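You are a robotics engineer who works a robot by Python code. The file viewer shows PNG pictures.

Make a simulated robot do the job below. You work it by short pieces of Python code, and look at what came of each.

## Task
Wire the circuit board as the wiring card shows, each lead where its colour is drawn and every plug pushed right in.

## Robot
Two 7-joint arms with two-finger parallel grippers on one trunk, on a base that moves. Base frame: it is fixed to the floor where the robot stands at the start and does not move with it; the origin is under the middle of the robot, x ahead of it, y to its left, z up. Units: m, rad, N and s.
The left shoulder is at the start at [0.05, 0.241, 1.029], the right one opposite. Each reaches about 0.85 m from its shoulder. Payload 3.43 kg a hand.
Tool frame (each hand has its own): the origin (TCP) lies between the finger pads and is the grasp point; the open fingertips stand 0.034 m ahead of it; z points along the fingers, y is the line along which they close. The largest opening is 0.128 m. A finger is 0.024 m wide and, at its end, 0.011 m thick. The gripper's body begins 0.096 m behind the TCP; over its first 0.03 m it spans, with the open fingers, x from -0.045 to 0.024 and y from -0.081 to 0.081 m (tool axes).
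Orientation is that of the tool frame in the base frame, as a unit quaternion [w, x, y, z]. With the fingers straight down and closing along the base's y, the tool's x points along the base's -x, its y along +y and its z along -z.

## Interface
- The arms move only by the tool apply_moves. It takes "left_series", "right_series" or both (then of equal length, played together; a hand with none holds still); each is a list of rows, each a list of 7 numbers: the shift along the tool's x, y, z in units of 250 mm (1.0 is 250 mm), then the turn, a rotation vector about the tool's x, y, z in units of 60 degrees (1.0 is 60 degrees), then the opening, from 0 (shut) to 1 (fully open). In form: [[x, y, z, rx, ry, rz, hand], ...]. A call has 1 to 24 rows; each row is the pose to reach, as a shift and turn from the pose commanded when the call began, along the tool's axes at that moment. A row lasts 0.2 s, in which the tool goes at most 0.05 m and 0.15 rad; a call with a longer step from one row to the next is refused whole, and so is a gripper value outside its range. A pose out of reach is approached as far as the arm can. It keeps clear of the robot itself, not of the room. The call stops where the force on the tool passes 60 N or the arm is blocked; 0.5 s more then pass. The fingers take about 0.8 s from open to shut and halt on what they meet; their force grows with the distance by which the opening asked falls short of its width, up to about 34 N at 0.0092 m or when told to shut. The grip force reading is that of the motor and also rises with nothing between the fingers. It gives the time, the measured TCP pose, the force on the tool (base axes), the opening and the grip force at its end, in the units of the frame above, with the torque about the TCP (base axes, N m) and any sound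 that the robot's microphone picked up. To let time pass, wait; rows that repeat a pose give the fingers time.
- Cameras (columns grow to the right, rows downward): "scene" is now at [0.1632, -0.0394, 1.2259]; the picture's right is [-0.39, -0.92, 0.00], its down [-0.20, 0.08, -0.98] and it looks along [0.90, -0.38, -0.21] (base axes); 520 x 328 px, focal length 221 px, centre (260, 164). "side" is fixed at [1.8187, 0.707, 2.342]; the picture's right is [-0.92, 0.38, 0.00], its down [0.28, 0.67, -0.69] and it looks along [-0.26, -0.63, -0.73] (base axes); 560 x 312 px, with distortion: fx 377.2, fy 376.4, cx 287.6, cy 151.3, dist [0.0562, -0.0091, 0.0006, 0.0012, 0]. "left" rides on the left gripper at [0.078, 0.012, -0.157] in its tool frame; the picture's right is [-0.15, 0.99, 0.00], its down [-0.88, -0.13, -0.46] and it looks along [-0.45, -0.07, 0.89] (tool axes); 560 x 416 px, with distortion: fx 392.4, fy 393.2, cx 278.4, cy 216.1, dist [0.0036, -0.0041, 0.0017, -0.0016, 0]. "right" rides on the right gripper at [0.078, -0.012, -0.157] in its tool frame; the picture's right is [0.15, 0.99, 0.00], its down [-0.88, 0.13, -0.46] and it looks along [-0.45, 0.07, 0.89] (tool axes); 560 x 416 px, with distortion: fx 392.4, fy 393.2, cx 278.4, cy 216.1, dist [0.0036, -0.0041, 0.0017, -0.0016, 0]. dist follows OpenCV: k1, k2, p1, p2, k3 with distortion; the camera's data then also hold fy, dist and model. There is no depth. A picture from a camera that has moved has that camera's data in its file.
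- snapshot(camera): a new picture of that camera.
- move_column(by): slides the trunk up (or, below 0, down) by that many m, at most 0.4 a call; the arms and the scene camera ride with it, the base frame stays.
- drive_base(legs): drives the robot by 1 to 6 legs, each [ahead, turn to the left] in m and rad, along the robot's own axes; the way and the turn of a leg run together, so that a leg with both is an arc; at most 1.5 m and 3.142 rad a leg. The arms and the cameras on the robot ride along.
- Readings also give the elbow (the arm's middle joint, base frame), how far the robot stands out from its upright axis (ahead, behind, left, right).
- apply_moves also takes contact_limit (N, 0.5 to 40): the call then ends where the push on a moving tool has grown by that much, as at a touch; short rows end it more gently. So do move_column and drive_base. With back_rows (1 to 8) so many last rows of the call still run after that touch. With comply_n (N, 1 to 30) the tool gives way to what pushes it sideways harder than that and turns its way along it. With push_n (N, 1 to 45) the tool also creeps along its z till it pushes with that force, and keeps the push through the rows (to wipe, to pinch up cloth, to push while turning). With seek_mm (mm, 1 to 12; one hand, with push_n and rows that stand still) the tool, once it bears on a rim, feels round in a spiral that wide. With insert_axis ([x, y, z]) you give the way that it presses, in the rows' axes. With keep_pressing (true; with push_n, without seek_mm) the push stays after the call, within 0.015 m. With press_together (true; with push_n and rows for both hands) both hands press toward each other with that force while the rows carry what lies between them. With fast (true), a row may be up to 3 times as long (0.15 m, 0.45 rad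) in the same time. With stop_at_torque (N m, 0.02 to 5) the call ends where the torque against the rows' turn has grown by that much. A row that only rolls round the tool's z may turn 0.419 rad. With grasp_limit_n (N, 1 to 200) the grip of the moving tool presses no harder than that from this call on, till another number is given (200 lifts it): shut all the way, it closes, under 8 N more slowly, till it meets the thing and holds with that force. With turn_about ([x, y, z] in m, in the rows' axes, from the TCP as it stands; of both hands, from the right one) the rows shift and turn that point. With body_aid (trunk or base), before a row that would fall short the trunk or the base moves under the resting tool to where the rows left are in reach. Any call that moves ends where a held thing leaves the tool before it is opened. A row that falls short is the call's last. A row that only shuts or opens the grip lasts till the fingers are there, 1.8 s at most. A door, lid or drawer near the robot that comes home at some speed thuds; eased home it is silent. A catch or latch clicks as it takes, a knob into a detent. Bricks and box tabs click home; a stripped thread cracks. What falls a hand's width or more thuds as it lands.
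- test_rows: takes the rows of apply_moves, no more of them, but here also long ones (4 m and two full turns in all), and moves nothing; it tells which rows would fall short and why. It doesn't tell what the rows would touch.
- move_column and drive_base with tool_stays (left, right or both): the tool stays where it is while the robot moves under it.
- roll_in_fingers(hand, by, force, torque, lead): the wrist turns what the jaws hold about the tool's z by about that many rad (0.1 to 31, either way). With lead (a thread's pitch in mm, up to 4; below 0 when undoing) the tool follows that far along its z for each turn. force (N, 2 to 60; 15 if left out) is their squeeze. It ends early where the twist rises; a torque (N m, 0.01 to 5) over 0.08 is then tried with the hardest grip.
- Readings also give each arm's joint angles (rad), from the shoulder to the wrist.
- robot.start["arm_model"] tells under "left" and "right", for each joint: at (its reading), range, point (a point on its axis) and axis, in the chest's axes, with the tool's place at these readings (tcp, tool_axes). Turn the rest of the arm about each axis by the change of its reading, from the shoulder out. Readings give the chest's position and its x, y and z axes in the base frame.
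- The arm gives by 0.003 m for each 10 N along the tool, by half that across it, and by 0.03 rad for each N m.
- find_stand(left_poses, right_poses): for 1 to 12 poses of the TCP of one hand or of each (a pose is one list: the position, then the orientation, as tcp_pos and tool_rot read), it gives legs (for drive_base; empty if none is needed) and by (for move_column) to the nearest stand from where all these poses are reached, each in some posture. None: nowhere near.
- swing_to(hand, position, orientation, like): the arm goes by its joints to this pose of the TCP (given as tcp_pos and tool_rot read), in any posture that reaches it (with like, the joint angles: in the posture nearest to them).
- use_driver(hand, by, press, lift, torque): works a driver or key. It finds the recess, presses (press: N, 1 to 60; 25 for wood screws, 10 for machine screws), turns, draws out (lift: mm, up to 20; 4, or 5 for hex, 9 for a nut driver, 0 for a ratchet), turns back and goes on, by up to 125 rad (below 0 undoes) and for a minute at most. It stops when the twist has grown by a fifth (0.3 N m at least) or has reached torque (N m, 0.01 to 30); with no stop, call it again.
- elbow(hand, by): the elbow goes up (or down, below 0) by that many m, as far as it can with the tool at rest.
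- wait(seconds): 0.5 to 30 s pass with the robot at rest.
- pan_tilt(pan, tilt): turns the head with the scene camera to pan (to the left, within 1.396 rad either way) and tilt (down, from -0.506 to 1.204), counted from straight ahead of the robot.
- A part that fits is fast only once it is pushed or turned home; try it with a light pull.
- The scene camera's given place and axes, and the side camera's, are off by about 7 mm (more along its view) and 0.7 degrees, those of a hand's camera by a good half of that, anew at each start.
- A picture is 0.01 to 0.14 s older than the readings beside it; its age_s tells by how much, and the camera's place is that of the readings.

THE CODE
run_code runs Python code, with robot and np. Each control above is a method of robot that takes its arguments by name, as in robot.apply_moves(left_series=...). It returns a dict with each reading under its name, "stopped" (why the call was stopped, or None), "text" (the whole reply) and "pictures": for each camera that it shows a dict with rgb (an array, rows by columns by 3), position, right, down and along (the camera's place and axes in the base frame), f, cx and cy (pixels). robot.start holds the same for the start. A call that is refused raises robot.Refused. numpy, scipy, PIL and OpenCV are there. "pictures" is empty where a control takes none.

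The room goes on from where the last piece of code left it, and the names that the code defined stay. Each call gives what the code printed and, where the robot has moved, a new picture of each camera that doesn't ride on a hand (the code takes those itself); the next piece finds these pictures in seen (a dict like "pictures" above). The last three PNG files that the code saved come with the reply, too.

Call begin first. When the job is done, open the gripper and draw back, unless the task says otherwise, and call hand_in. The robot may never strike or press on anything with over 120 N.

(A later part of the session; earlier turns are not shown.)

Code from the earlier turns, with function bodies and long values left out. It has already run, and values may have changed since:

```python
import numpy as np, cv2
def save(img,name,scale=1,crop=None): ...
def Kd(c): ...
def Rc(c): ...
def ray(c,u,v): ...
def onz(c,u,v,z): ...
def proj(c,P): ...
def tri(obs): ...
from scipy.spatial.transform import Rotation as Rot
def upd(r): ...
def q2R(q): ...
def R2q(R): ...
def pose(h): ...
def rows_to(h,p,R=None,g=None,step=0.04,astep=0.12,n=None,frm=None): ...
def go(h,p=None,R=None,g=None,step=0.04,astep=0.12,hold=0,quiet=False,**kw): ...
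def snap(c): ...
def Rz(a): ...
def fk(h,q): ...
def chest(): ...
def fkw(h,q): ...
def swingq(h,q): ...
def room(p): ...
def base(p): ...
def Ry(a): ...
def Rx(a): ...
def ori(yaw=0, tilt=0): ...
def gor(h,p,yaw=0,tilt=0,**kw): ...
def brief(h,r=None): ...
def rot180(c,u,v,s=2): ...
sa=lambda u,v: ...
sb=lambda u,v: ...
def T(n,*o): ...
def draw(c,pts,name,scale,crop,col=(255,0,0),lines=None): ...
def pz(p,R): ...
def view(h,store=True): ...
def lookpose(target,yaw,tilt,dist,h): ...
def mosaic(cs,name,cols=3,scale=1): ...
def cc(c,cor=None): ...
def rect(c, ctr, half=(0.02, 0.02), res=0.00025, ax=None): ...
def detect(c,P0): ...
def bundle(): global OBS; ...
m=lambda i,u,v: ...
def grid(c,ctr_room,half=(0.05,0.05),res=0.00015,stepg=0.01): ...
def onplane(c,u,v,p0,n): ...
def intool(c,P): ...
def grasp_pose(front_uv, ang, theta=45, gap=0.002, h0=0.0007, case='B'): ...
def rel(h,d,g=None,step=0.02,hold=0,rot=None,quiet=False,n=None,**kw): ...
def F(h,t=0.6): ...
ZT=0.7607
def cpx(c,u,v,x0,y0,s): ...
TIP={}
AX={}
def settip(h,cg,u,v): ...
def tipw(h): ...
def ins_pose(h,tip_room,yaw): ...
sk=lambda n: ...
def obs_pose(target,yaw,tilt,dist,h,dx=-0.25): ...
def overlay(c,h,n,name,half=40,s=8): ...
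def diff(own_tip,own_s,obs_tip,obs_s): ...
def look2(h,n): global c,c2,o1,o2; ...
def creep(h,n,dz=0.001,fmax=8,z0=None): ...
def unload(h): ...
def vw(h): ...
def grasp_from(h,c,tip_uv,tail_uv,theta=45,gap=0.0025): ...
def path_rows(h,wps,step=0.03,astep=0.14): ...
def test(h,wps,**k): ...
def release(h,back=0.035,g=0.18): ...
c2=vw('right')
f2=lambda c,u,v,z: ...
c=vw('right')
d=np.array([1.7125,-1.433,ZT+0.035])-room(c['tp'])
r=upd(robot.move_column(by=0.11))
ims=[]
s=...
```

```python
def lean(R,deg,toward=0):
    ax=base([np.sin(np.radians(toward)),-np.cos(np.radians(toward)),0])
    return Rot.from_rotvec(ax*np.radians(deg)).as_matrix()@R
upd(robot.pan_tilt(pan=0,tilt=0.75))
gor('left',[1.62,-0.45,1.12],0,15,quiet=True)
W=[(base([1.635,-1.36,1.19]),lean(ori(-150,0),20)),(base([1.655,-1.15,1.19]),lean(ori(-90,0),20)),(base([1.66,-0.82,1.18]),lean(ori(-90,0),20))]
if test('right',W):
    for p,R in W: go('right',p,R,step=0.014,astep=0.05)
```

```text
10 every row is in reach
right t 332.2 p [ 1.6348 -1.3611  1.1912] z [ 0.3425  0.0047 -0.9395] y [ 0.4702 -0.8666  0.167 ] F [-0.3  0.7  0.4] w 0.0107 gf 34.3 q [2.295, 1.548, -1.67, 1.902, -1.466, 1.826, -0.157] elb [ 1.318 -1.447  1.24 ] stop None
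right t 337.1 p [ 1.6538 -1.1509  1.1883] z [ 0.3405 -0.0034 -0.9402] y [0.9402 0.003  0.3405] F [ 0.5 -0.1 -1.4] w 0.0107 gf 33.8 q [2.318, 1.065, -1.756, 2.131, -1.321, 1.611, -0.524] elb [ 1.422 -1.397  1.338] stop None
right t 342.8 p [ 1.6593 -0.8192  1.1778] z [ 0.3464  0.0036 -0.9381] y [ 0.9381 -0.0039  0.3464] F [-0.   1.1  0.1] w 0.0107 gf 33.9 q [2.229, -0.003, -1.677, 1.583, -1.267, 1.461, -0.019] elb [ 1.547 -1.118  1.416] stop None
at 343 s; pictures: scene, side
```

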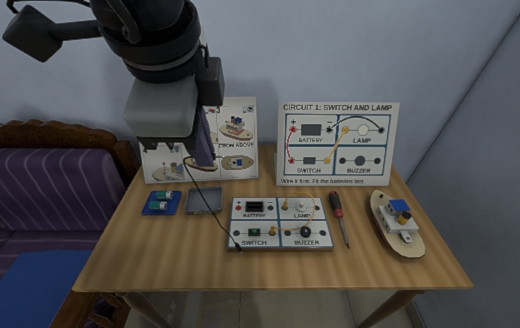

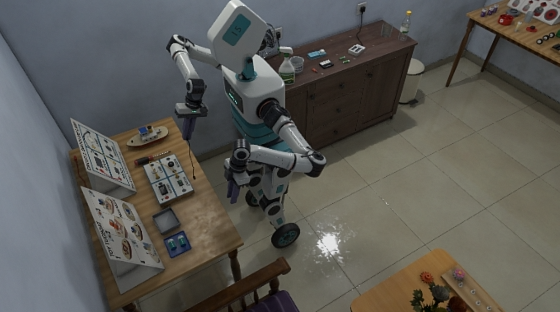

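```python
go('right',base([1.66,-0.775,1.17]),lean(ori(-90,0),15),step=0.004)
upd(robot.wait(seconds=3))
rel('right',[0,0,-0.06],step=0.004)
upd(robot.wait(seconds=1))
s=snap('scene');save(s['rgb'],'a.png',3,(100,80,400,328));c=vw('right');save(c['rgb'],'b.png',2)
```

```text
right t 350.3 p [ 1.6615 -0.7732  1.1709] z [ 0.2542 -0.002  -0.9672] y [0.9672 0.0002 0.2542] F [ 0.1  0.1 -0.7] w 0.0107 gf 34.5 q [2.169, -0.157, -1.663, 1.342, -1.21, 1.511, -0.101] elb [ 1.551 -1.073  1.398] stop None
right t 357.1 p [ 1.661  -0.7757  1.1119] z [ 0.2571 -0.0024 -0.9664] y [ 0.9664 -0.0011  0.2571] F [0.2 0.5 0.2] w 0.0107 gf 34.2 q [2.091, -0.154, -1.738, 1.443, -1.286, 1.405, -0.021] elb [ 1.564 -1.07   1.376] stop None
at 359 s; pictures: scene, side, a.png, b.png
```

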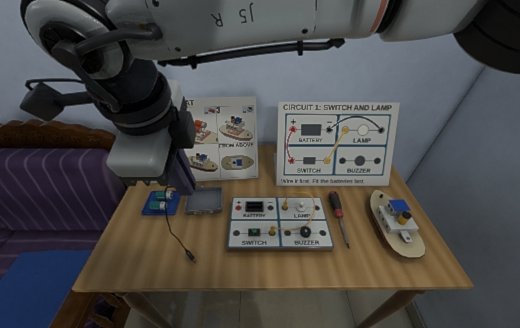

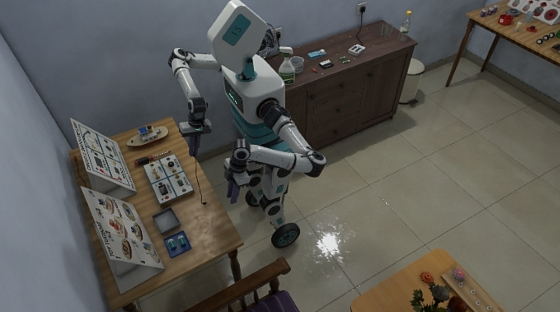

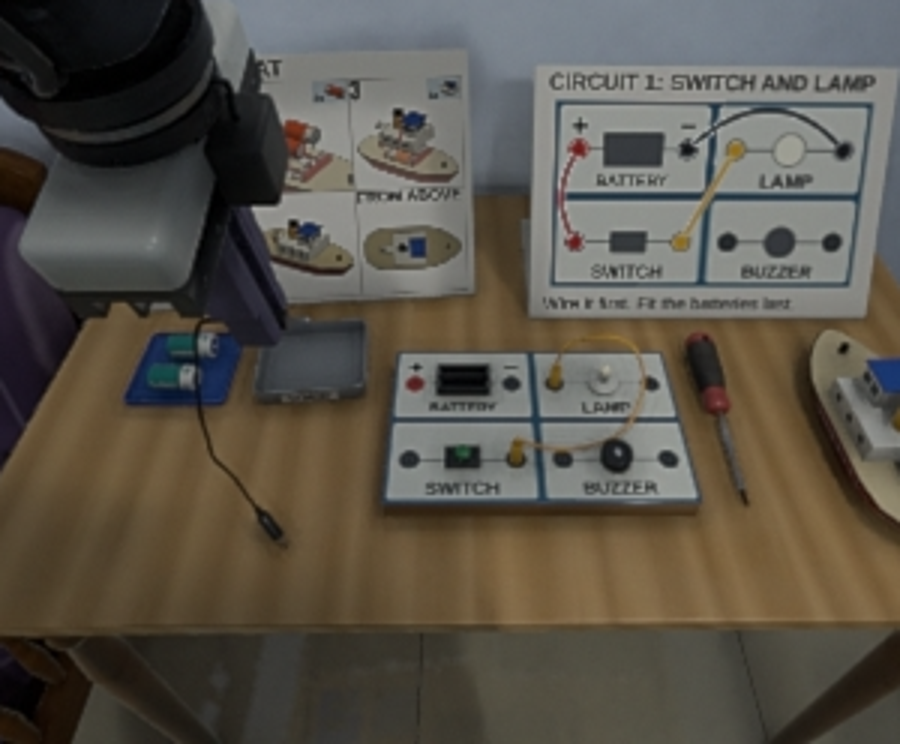

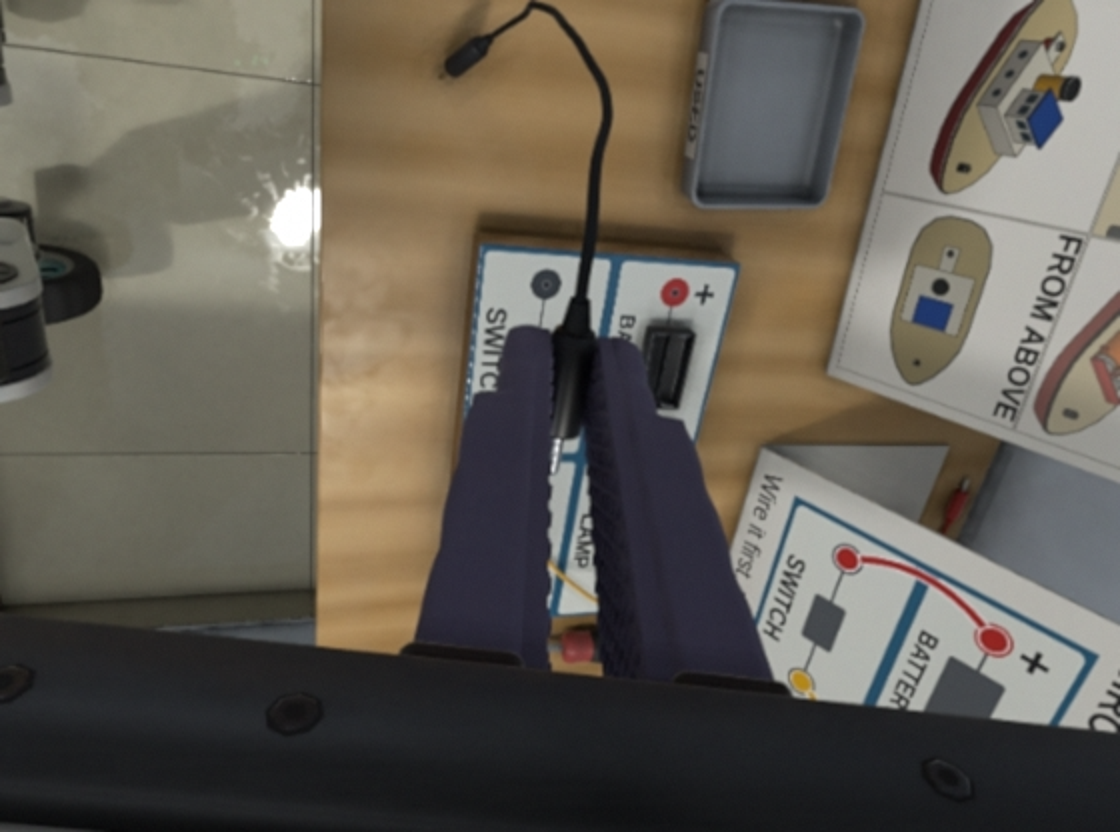

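```python
for v,z,ln,u in ((-0.86,1.09,15,1.658),(-0.96,1.02,10,1.66),(-1.04,0.94,5,1.662),(-1.10,0.86,0,1.662),(-1.15,0.815,0,1.662)):
    go('right',base([u,v,z]),lean(ori(-90,0),ln),step=0.01,quiet=True)
brief('right')
s=snap('scene');save(s['rgb'],'a.png',3,(100,80,400,328));c=vw('right');save(c['rgb'],'b.png',2)
```

```text
right t 371.6 p [ 1.6617 -1.1504  0.8163] z [ 0.0039 -0.0045 -1.    ] y [1.     0.0003 0.0039] F [-0.8 -0.3 -0.4] w 0.0107 gf 34.0 q [1.604, 0.827, -2.192, 1.843, -1.731, 0.995, -0.518] elb [ 1.52  -1.356  1.224] stop None
at 372 s; pictures: scene, side, a.png, b.png
```

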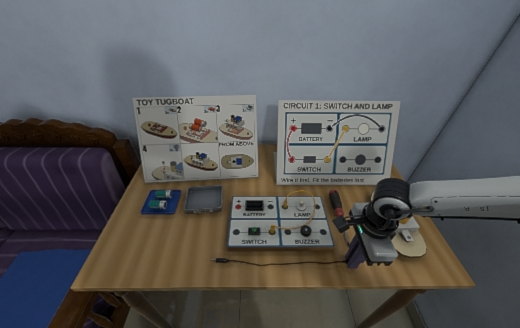

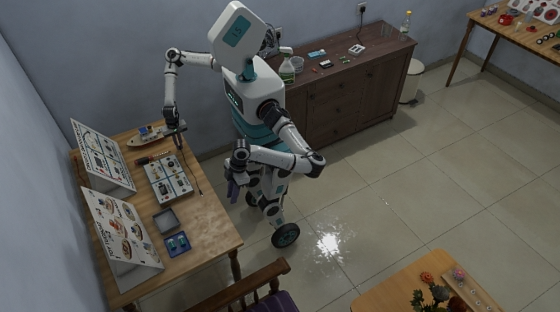

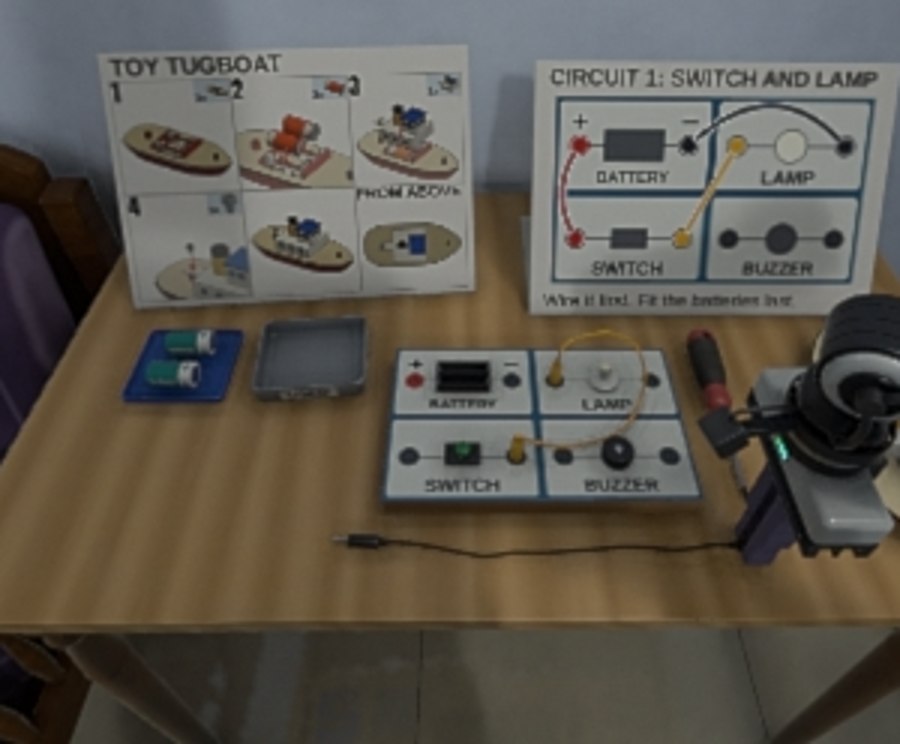

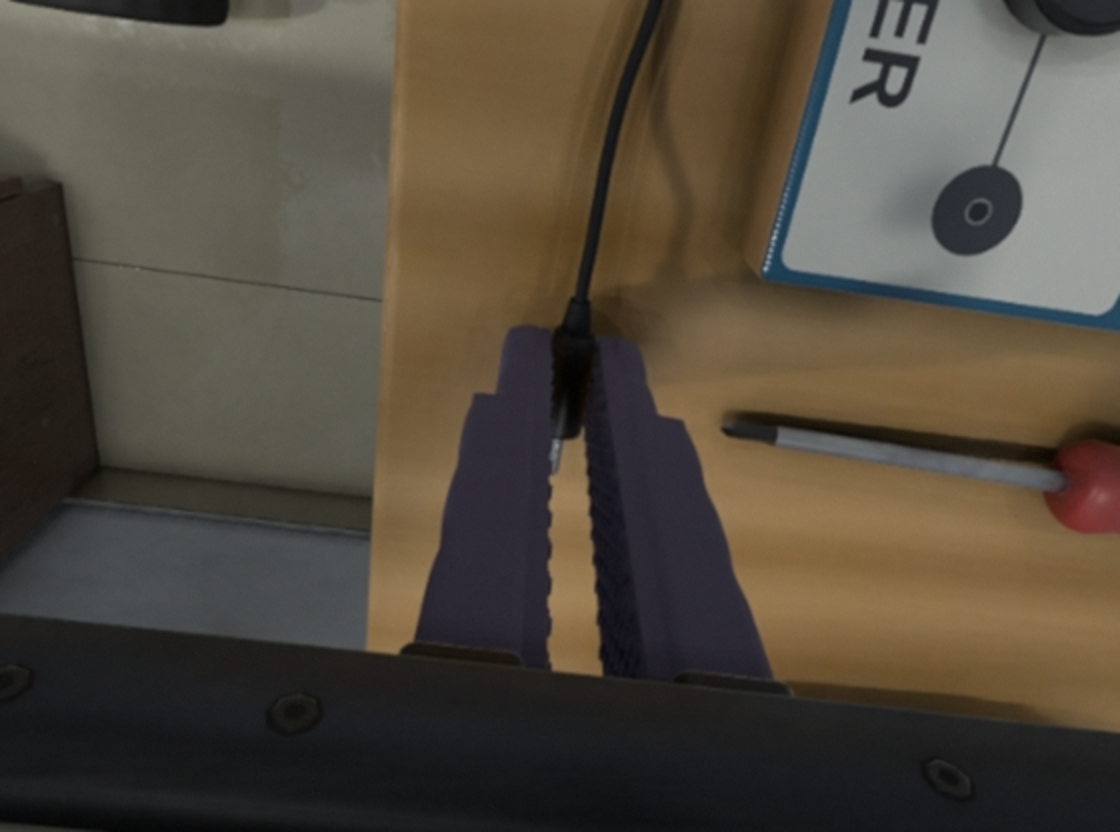

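```python
rel('right',[0.006,-0.008,-0.014],step=0.005,hold=1,quiet=True)
r=rel('right',[0,0,-0.008],step=0.0008,contact_limit=2.5)
rel('right',[0,0,0],g=0.13,hold=1,quiet=True);rel('right',[0,0,0],g=0.2,hold=1,quiet=True)
rel('right',[0,0,0.06],step=0.015,quiet=True)
c=vw('right');save(c['rgb'],'a.png',1.5)
rel('right',[0,0,0.10],quiet=True)
r=upd(robot.move_column(by=-0.10));
gor('right',[1.665,-1.15,0.93],-90,-10,quiet=True)
pg,Rg=grasp_pose([1.675,-0.787],90)
go('right',base(pg+[0,-0.02,0.11]),Rg,quiet=True)
go('right',base(pg+[0,0,0.05]),Rg)
c=vw('right');save(c['rgb'],'b.png',1.5);save(grid(c,[1.675,-0.80,ZT+0.006],(0.05,0.045)),'c.png')
```

```text
right t 375.4 p [ 1.6673 -1.1571  0.7963] z [ 0.0024 -0.0058 -1.    ] y [1.     0.0003 0.0024] F [-0.2 -0.2 -0.5] w 0.0107 gf 34.2 q [1.56, 0.819, -2.196, 1.782, -1.738, 0.96, -0.555] elb [ 1.521 -1.349  1.209] stop stopped in row 8 (right hand): the force on the tool changed by as much as was asked; the commanded pose now lies on the row's line, as far along as the tool got
   > stopped in row 8 (right hand): the force on the tool changed by as much as was asked; the commanded pose now lies on the row's line, as far along as the tool got
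right t 387.1 p [ 1.6762 -0.8201  0.8421] z [ 0.0064  0.7121 -0.702 ] y [ 1.     -0.0041  0.005 ] F [ 0.2 -0.2 -0.3] w 0.0255 gf 0.0 q [1.555, 0.463, -1.897, 1.768, -1.286, 0.497, -0.506] elb [ 1.586 -1.258  1.104] stop None
at 388 s; pictures: scene, side, a.png, b.png, c.png
```

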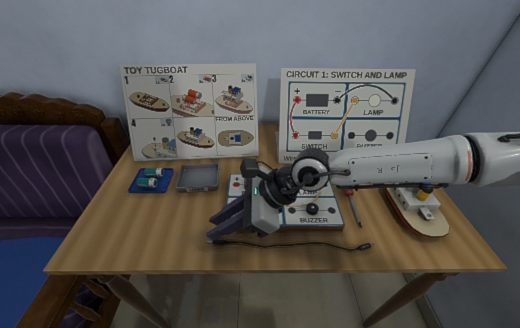

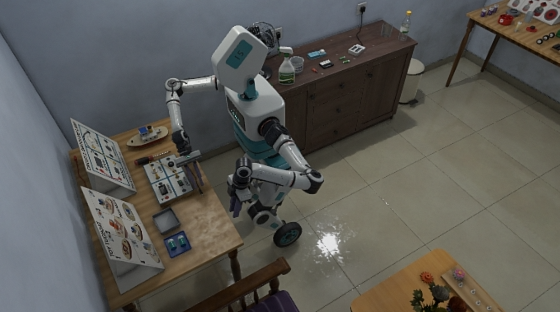

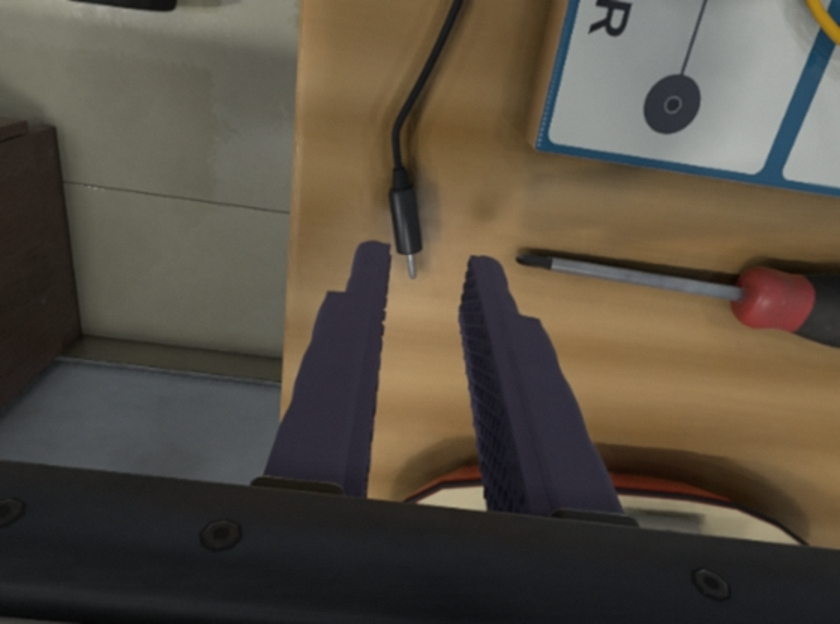

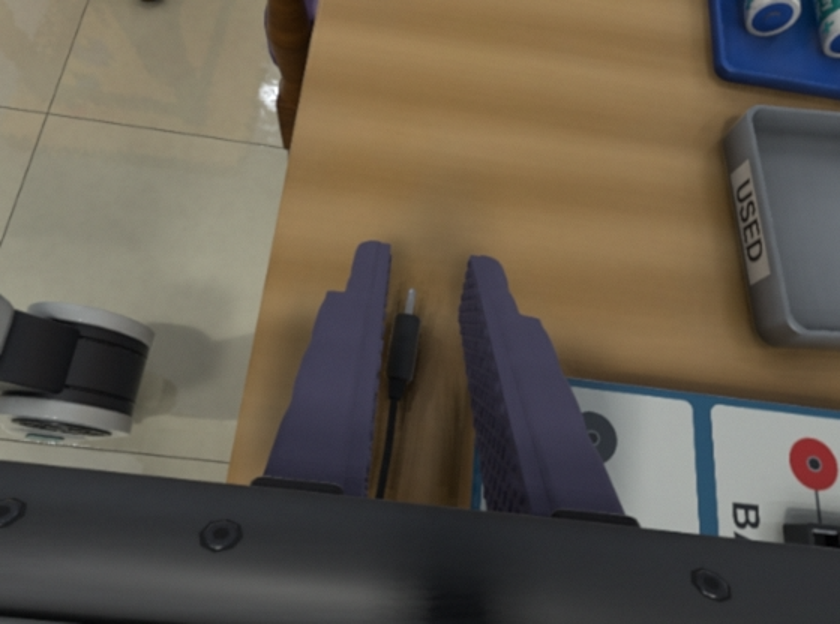

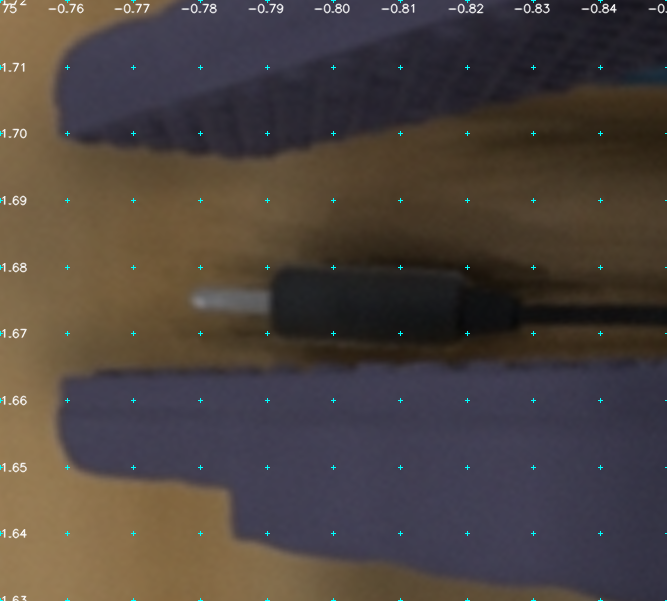

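```python
def grasp_from(h,c,tip_uv,tail_uv,theta=45,gap=0.0025,off=(0,0),careful=False):
    a=np.array(tip_uv)-np.array(tail_uv);a/=np.linalg.norm(a);ang=np.degrees(np.arctan2(a[1],a[0]))
    pg,Rg=grasp_pose(np.array(tip_uv)-0.013*a+np.array(off),ang,theta,gap)
    d=pg-room(c['tp']);rv=np.degrees(room(Rot.from_matrix(Rg@c['tR'].T).as_rotvec()))
    print('ang',ang,'d',d,'rot',rv)
    rel(h,[d[0],d[1],0],rot=rv,step=0.008,hold=1,quiet=True)
    r=rel(h,[0,0,min(0,d[2]+0.003)],step=0.003,contact_limit=3,quiet=True)
    if r['stopped']: brief(h,r);return r
    r=rel(h,[0,0,-0.008],step=0.0007,contact_limit=2.5)
    return r
rel('right',[0,0,0],g=0.15,hold=1,quiet=True);c=vw('right')
r=grasp_from('right',c,[1.675,-0.7788],[1.6735,-0.828],off=(-0.0015,0))
c=vw('right');save(c['rgb'],'a.png',3,(180,120,420,330))
```

```text
ang 88.2537183797143 d [-0.0042 -0.0055 -0.0491] rot [-0.3068  0.3452 -1.504 ]
right t 396.0 p [ 1.6732 -0.8275  0.7907] z [ 0.0185  0.7078 -0.7062] y [ 0.9996 -0.0287 -0.0026] F [-0.4  0.6  1.3] w 0.0195 gf 0.1 q [1.468, 0.45, -1.951, 1.73, -1.356, 0.424, -0.504] elb [ 1.583 -1.257  1.078] stop stopped in row 10 (right hand): the force on the tool changed by as much as was asked; the commanded pose now lies on the row's line, as far along as the tool got
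   > stopped in row 10 (right hand): the force on the tool changed by as much as was asked; the commanded pose now lies on the row's line, as far along as the tool got
at 397 s; pictures: scene, side, a.png
```

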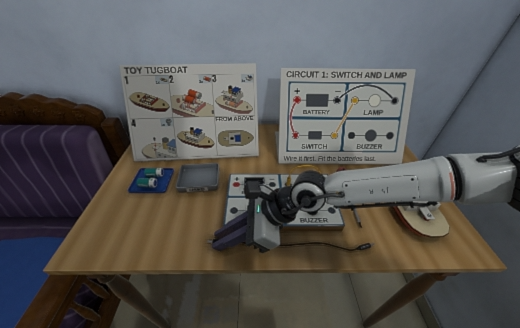

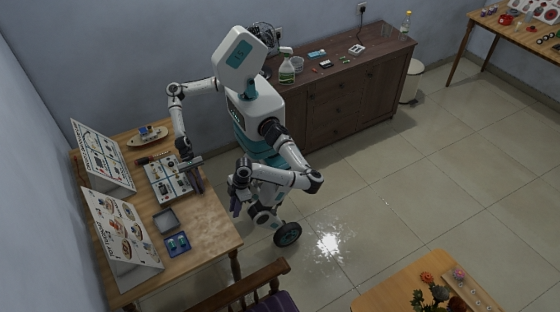

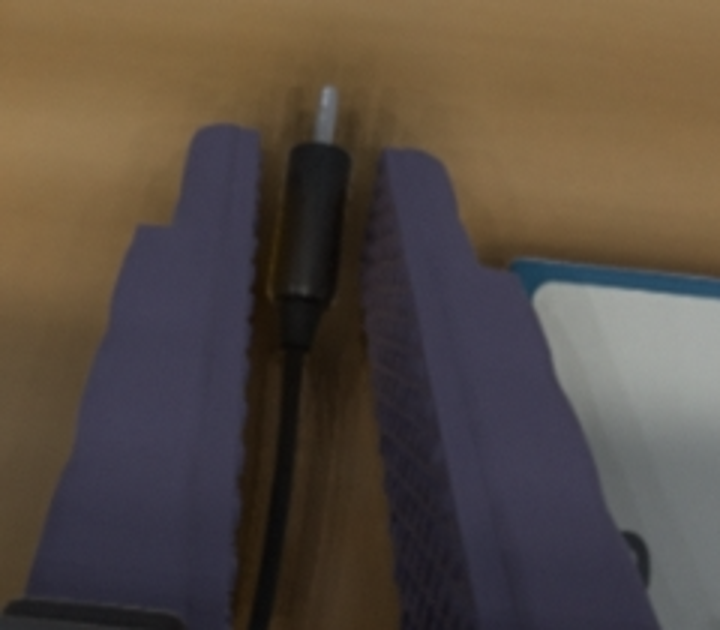

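```python
def settip(h,cg,u,v,theta=45):
    th=np.radians(theta);o,r=ray(cg,u,v);o=intool(cg,o);r=r@cg['tR']
    n=np.array([np.sin(th),0,-np.cos(th)]) # 'up' of the table in tool axes at the grasp
    hc=n@np.array([-0.012,0,0.034])+0.006-0.0004
    t=o+r*(hc-n@o)/(n@r);print('tip tool',t);TIP[h]=t;AX[h]=np.array([np.cos(th),0,np.sin(th)])
rel('right',[0,0,0.0005],quiet=True)
r=rel('right',[0,0,0],g=0.0,hold=1)
cg=vw('right')
r=rel('right',[-0.003,0,0.04],step=0.01)
c=vw('right')
save(np.hstack([cg['rgb'][120:330,180:420],c['rgb'][120:330,180:420]]),'a.png',3)
go('right',base([1.68,-0.85,0.90]),ori(-80,-30),step=0.015,astep=0.08,quiet=True)
r=go('right',base([1.72,-0.90,0.92]),ori(-40,15),step=0.015,astep=0.08)
c=vw('right');save(c['rgb'],'b.png',1.5)
```

```text
right t 397.8 p [ 1.6732 -0.8275  0.7907] z [ 0.0185  0.7078 -0.7062] y [ 0.9996 -0.0287 -0.0026] F [ 0.3 -0.6 -0.6] w 0.0105 gf 34.3 q [1.47, 0.45, -1.951, 1.73, -1.356, 0.424, -0.504] elb [ 1.583 -1.257  1.078] stop None
right t 399.7 p [ 1.67   -0.827   0.8343] z [ 0.0185  0.7078 -0.7062] y [ 0.9996 -0.0287 -0.0026] F [ 0.1 -0.3 -0.5] w 0.0105 gf 33.9 q [1.553, 0.476, -1.923, 1.799, -1.346, 0.469, -0.436] elb [ 1.581 -1.262  1.104] stop None
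right t 404.8 p [ 1.7219 -0.8987  0.9194] z [ 0.2025 -0.1686 -0.9647] y [0.6465 0.7629 0.0024] F [ 0.2 -0.5 -0.5] w 0.0105 gf 33.7 q [1.974, 0.049, -1.958, 1.536, -1.377, 1.372, -1.045] elb [ 1.587 -1.135  1.232] stop None
at 406 s; pictures: scene, side, a.png, b.png
```

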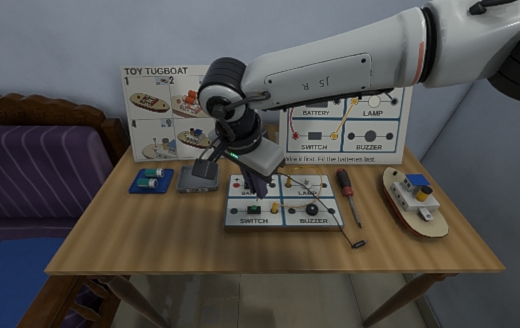

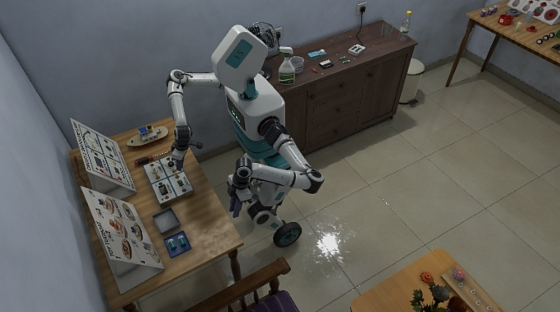

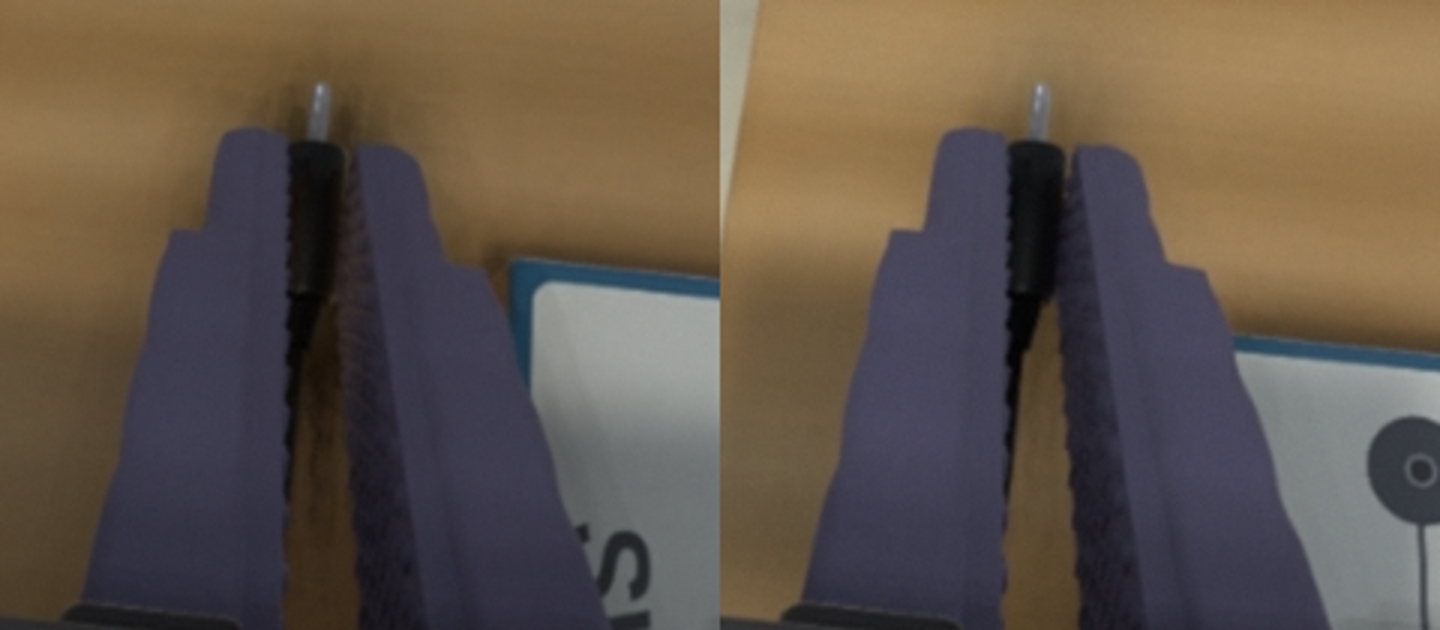

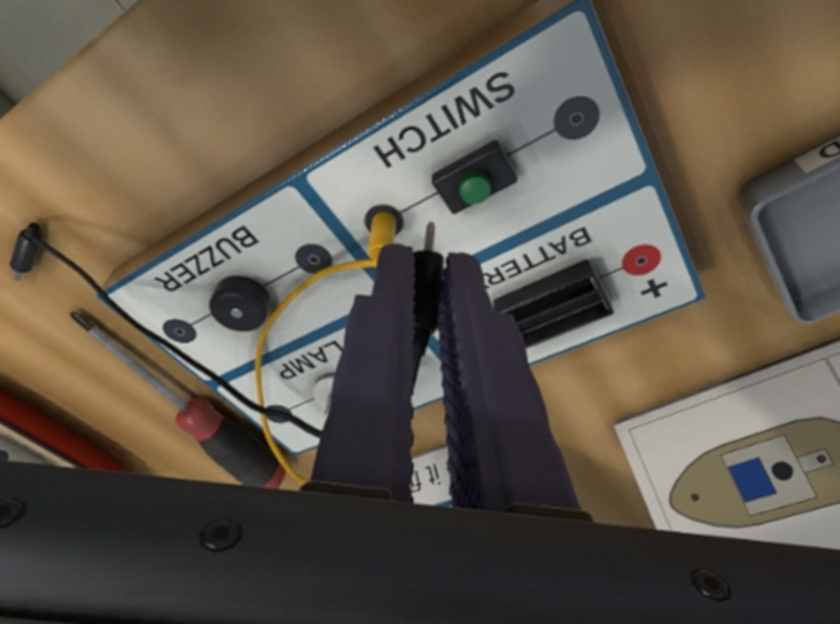

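```python
settip('right',*cpx(cg,322,83,180,120,3))
p,R=ins_pose('right',sk('B-')+[-0.005,0.005,0.055],-12)
r=go('right',p,R,step=0.012,astep=0.08,quiet=True)
p,R=ins_pose('right',sk('B-')+[0,0,0.014],-12)
r=go('right',p,R,step=0.008);print(tipw('right'))
gor('left',[1.70,-0.62,0.98],60,-20,g=1.0,quiet=True)
p,R=obs_pose(sk('B-')+[0,0,0.01],85,-66,0.335,'left');print(room(p),room(p-R[:,2]*0.236))
if test('left',[(p+[0,0,0.06],R),(p,R)]):
    go('left',p+[0,0,0.06],R,quiet=True);go('left',p,R,step=0.02)
look2('right','B-');save(c2['rgb'],'b.png',1.5);save(c['rgb'],'c.png',1.5)
```

```text
tip tool [ 0.0156 -0.0005  0.0537]
right t 414.9 p [ 1.8109 -0.9387  0.8518] z [ 0.6938 -0.1497 -0.7044] y [0.2127 0.9771 0.0018] F [-0.6 -0.1 -0.4] w 0.0105 gf 34.1 q [1.892, 0.044, -2.262, 1.71, -2.15, 1.157, -1.0] elb [ 1.597 -1.137  1.204] stop None
(array([ 1.8373, -0.9449,  0.803 ]), array([ 0.0041,  0.001 , -1.    ]))
[ 1.8485 -0.7943  0.8719] [ 1.8673 -0.5795  0.9678]
5 every row is in reach
left t 420.8 p [ 1.8479 -0.794   0.8722] z [-0.077  -0.9097 -0.408 ] y [-0.9964  0.0851 -0.0018] F [0.6 0.1 0.2] w 0.1277 gf 0.0 q [1.335, 0.45, -1.634, 0.649, -0.375, 1.354, -1.775] elb [ 1.58  -0.537  1.047] stop None
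own origin 250 95 tip px (322, 416) socket px (337, 240)
obs origin 241 82 tip px (321, 276) socket px (331, 383)
at 422 s; pictures: scene, side, a.png, b.png, c.png
```

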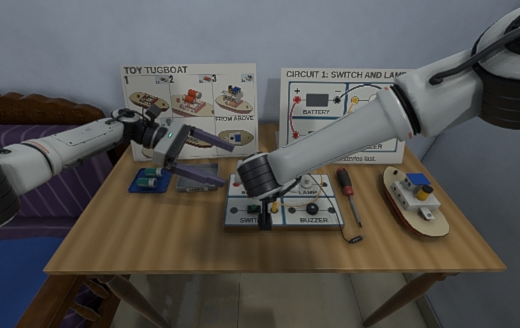

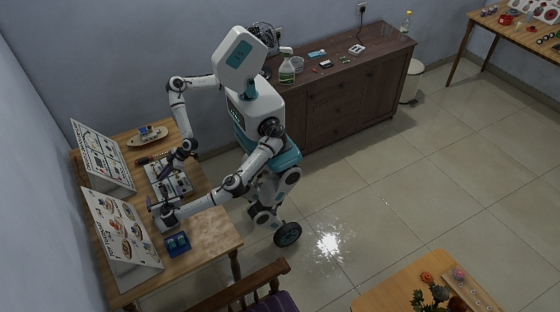

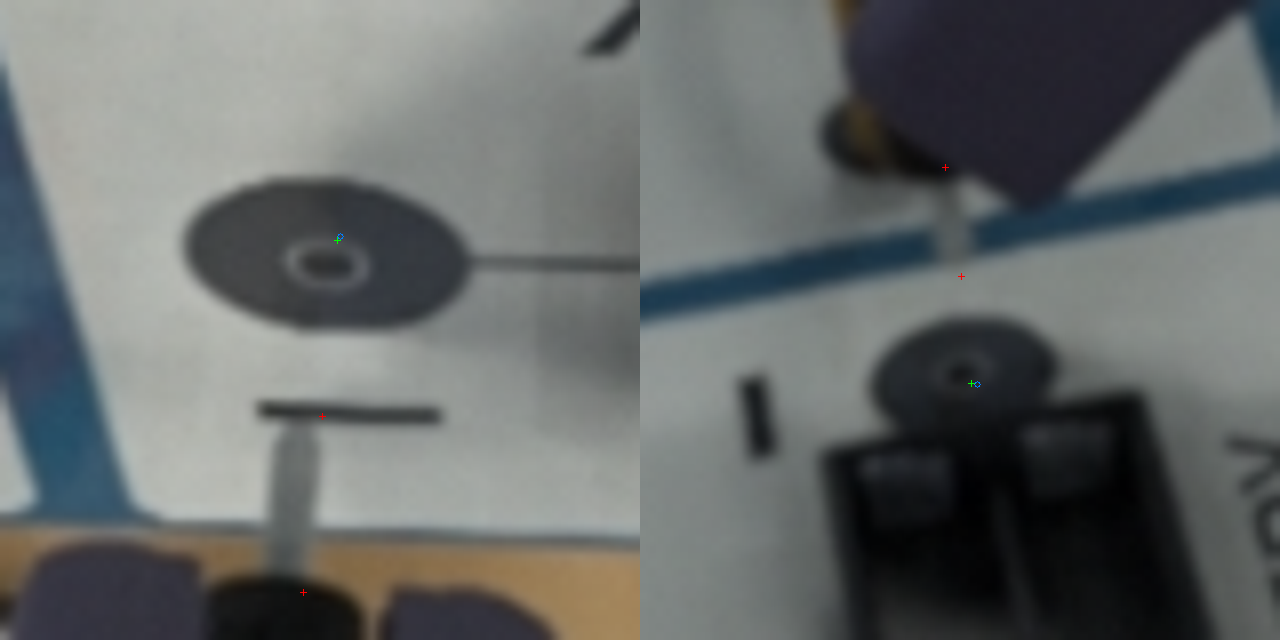

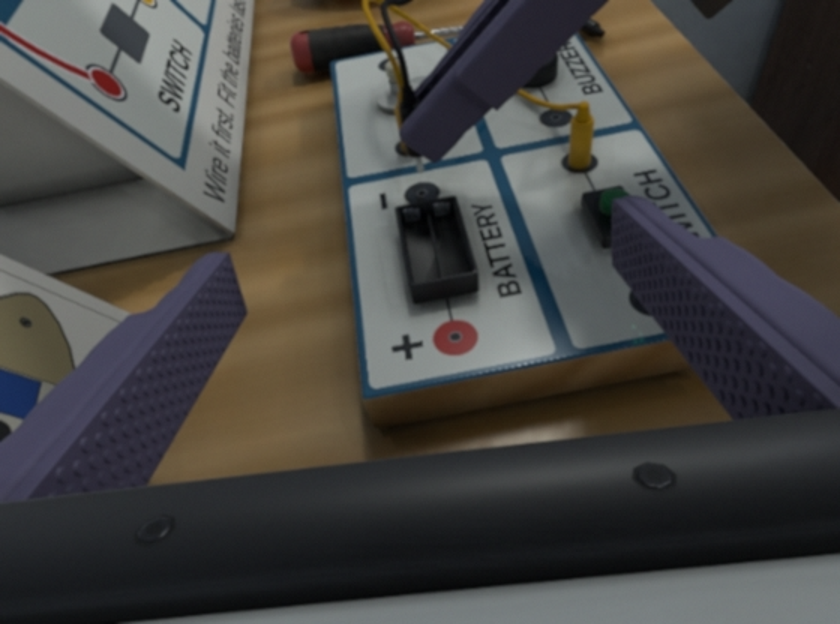

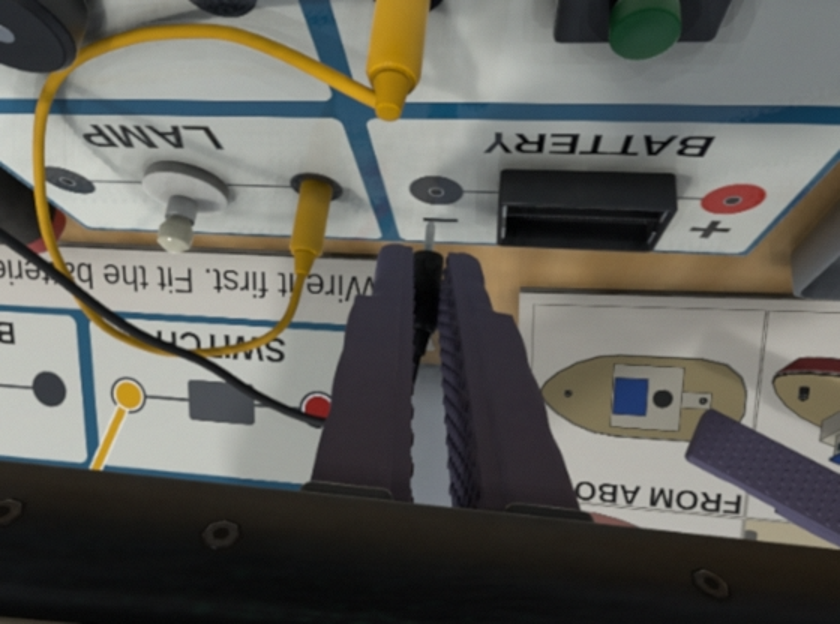

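```python
p,R=ins_pose('right',sk('B-')+[0,0,0.013],4)
r=go('right',p,R,step=0.008,astep=0.05);print(tipw('right'))
look2('right','B-');save(c['rgb'],'c.png',1.5)
```

```text
right t 423.4 p [ 1.8097 -0.9452  0.8513] z [ 0.7076  0.0525 -0.7047] y [-0.0721  0.9974  0.0019] F [0.3 0.1 0.4] w 0.0105 gf 33.4 q [1.89, 0.223, -2.271, 1.847, -2.368, 0.988, -1.164] elb [ 1.593 -1.191  1.199] stop None
(array([ 1.8367, -0.9436,  0.8024]), array([ 0.0033,  0.0022, -1.    ]))
own origin 248 98 tip px (325, 421) socket px (335, 243)
obs origin 241 82 tip px (318, 278) socket px (333, 381)
at 424 s; pictures: scene, side, a.png, c.png
```

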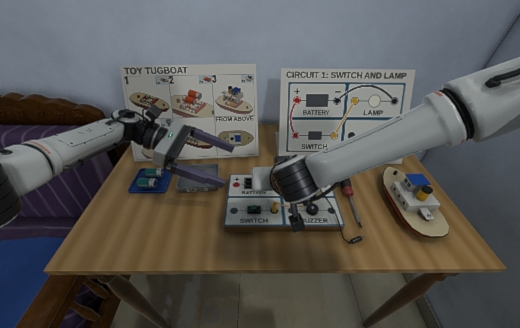

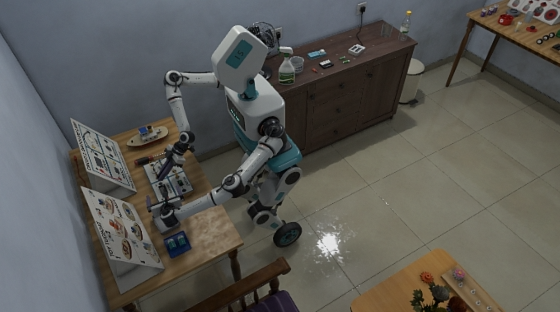

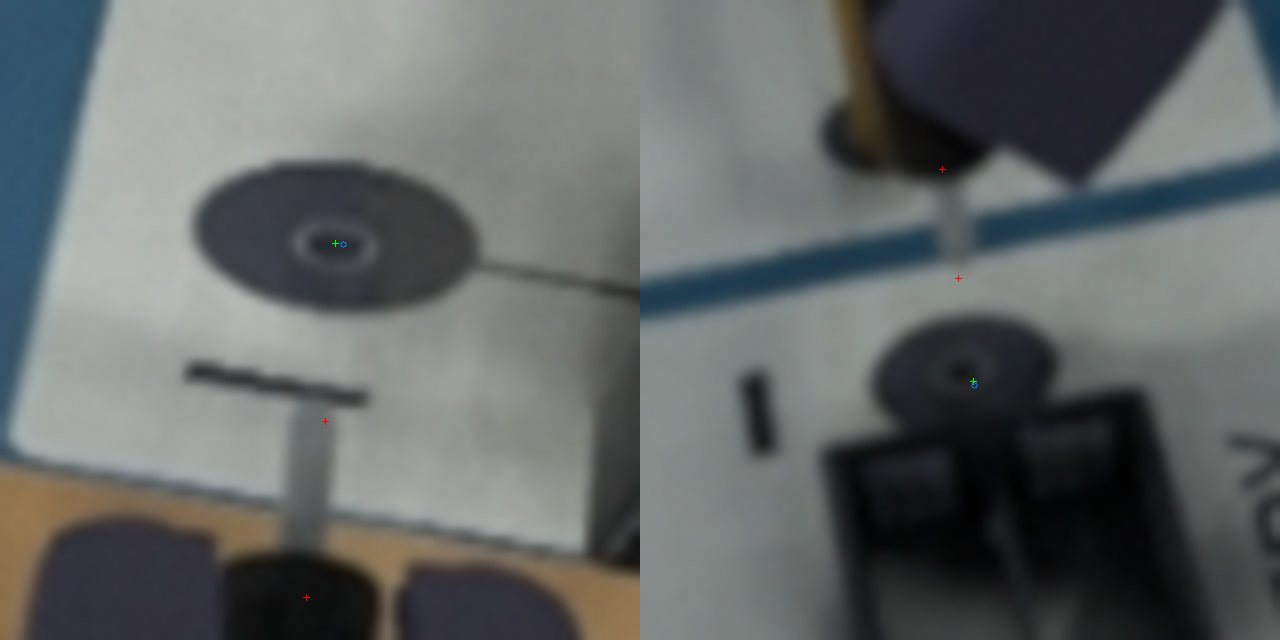

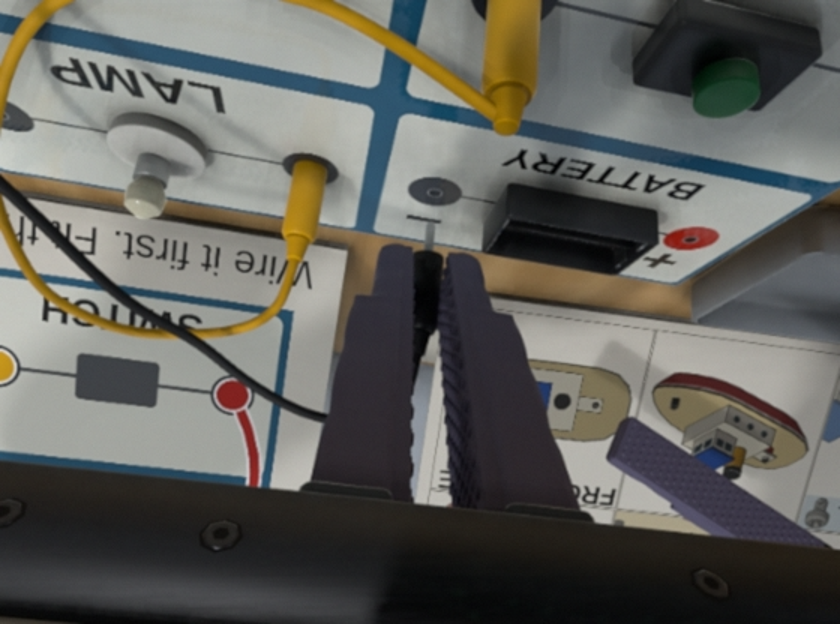

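```python
d=diff((314,397),(335,244),(959,266),(961,371))
r=rel('right',[d[0],d[1],d[2]+0.003],step=0.003,hold=1)
look2('right','B-')
```

```text
tip [ 1.836  -0.9451  0.8019] [0.0008, 0.0008] socket [ 1.8374 -0.9446  0.7893] [0.0008, 0.0008] socket-tip [ 0.0014  0.0005 -0.0126]
right t 425.5 p [ 1.811  -0.9476  0.8416] z [ 0.7075  0.0551 -0.7046] y [-0.0747  0.9972  0.003 ] F [0.1 0.7 0.3] w 0.0105 gf 34.0 q [1.866, 0.218, -2.279, 1.829, -2.391, 0.984, -1.155] elb [ 1.597 -1.189  1.194] stop None
own origin 249 103 tip px (308, 358) socket px (341, 302)
obs origin 240 86 tip px (321, 311) socket px (340, 349)
at 427 s; pictures: scene, side, a.png
```

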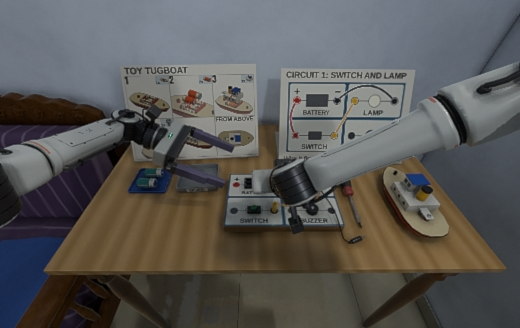

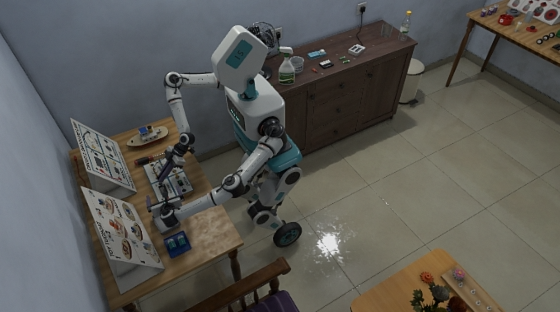

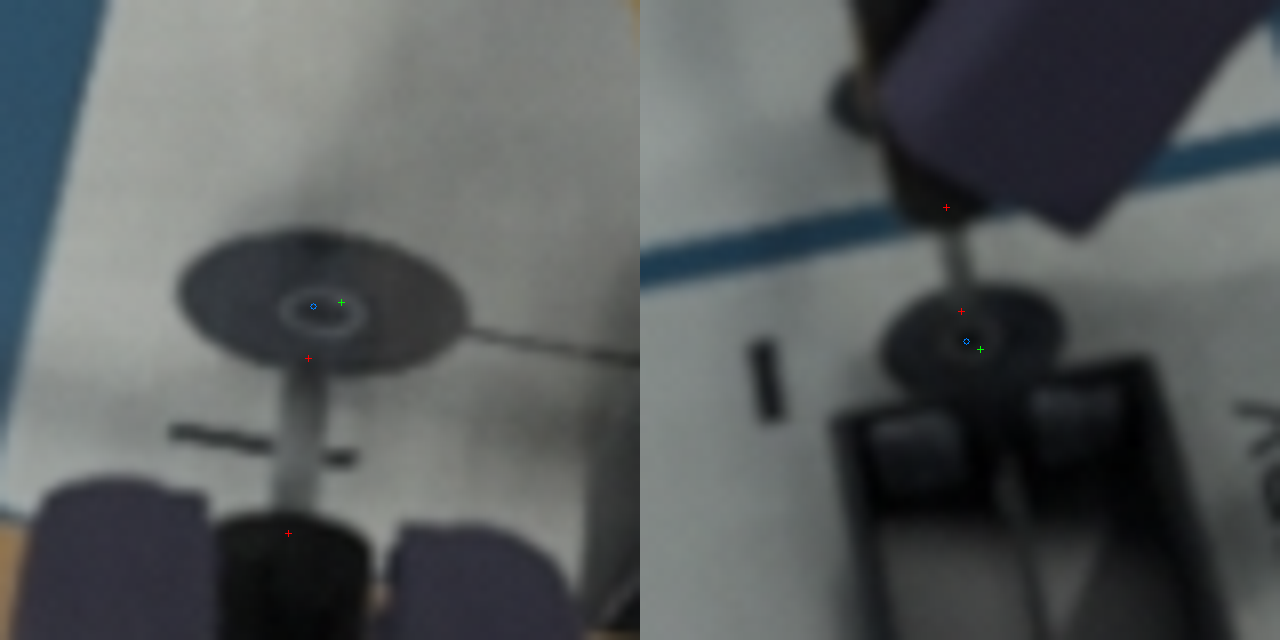

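```python
d=diff((306,357),(323,312),(963,308),(970,339))
r=rel('right',[d[0]*0.7,d[1],0],hold=1,quiet=True)
creep('right',11,0.001,5)
look2('right','B-')
```

```text
tip [ 1.8378 -0.9461  0.7929] [0.0001, 0.0001] socket [ 1.8376 -0.9453  0.7894] [0.0, 0.0] socket-tip [-0.0002  0.0008 -0.0035]
0 [ 1.8388 -0.9438  0.792 ] [ 0.5  0.  -0.3] [-0.01, 0.0, 0.02] 0.0105 [] None
1 [ 1.8394 -0.9438  0.7905] [ 1.  -0.1 -0.4] [0.0, -0.01, -0.02] 0.0105 [] None
2 [ 1.839  -0.9442  0.7896] [0.4 0.7 0.4] [0.0, 0.01, -0.02] 0.0105 [] None
3 [ 1.8384 -0.9438  0.789 ] [ 0.5  0.5 -0.4] [0.02, -0.01, 0.0] 0.0105 [] None
4 [ 1.8379 -0.9445  0.7864] [-0.6  0.5 -0.3] [-0.01, -0.01, -0.01] 0.0105 [] None
5 [ 1.8379 -0.9444  0.7864] [-0.4  0.1 -0.9] [-0.01, 0.0, -0.03] 0.0105 [] None
6 [ 1.8382 -0.9436  0.7872] [-0.1 -0.5  1.5] [-0.06, -0.04, -0.02] 0.0105 [] None
7 [ 1.8374 -0.9449  0.7853] [ 0.6 -0.3  1.2] [0.01, -0.06, -0.01] 0.0105 [] None
8 [ 1.8383 -0.9454  0.7844] [-0.3 -2.3  2.6] [-0.02, -0.05, -0.06] 0.0105 [] None
9 [ 1.8384 -0.9456  0.7826] [-1.4 -1.4  1.8] [-0.03, -0.02, -0.05] 0.0105 [] None
10 [ 1.8385 -0.9456  0.7824] [-1. -2.  2.] [-0.06, -0.03, -0.05] 0.0105 [] None
own origin 244 112 tip px (323, 292) socket px (339, 370)
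obs origin 241 92 tip px (321, 345) socket px (332, 303)
at 436 s; pictures: scene, side, a.png
```

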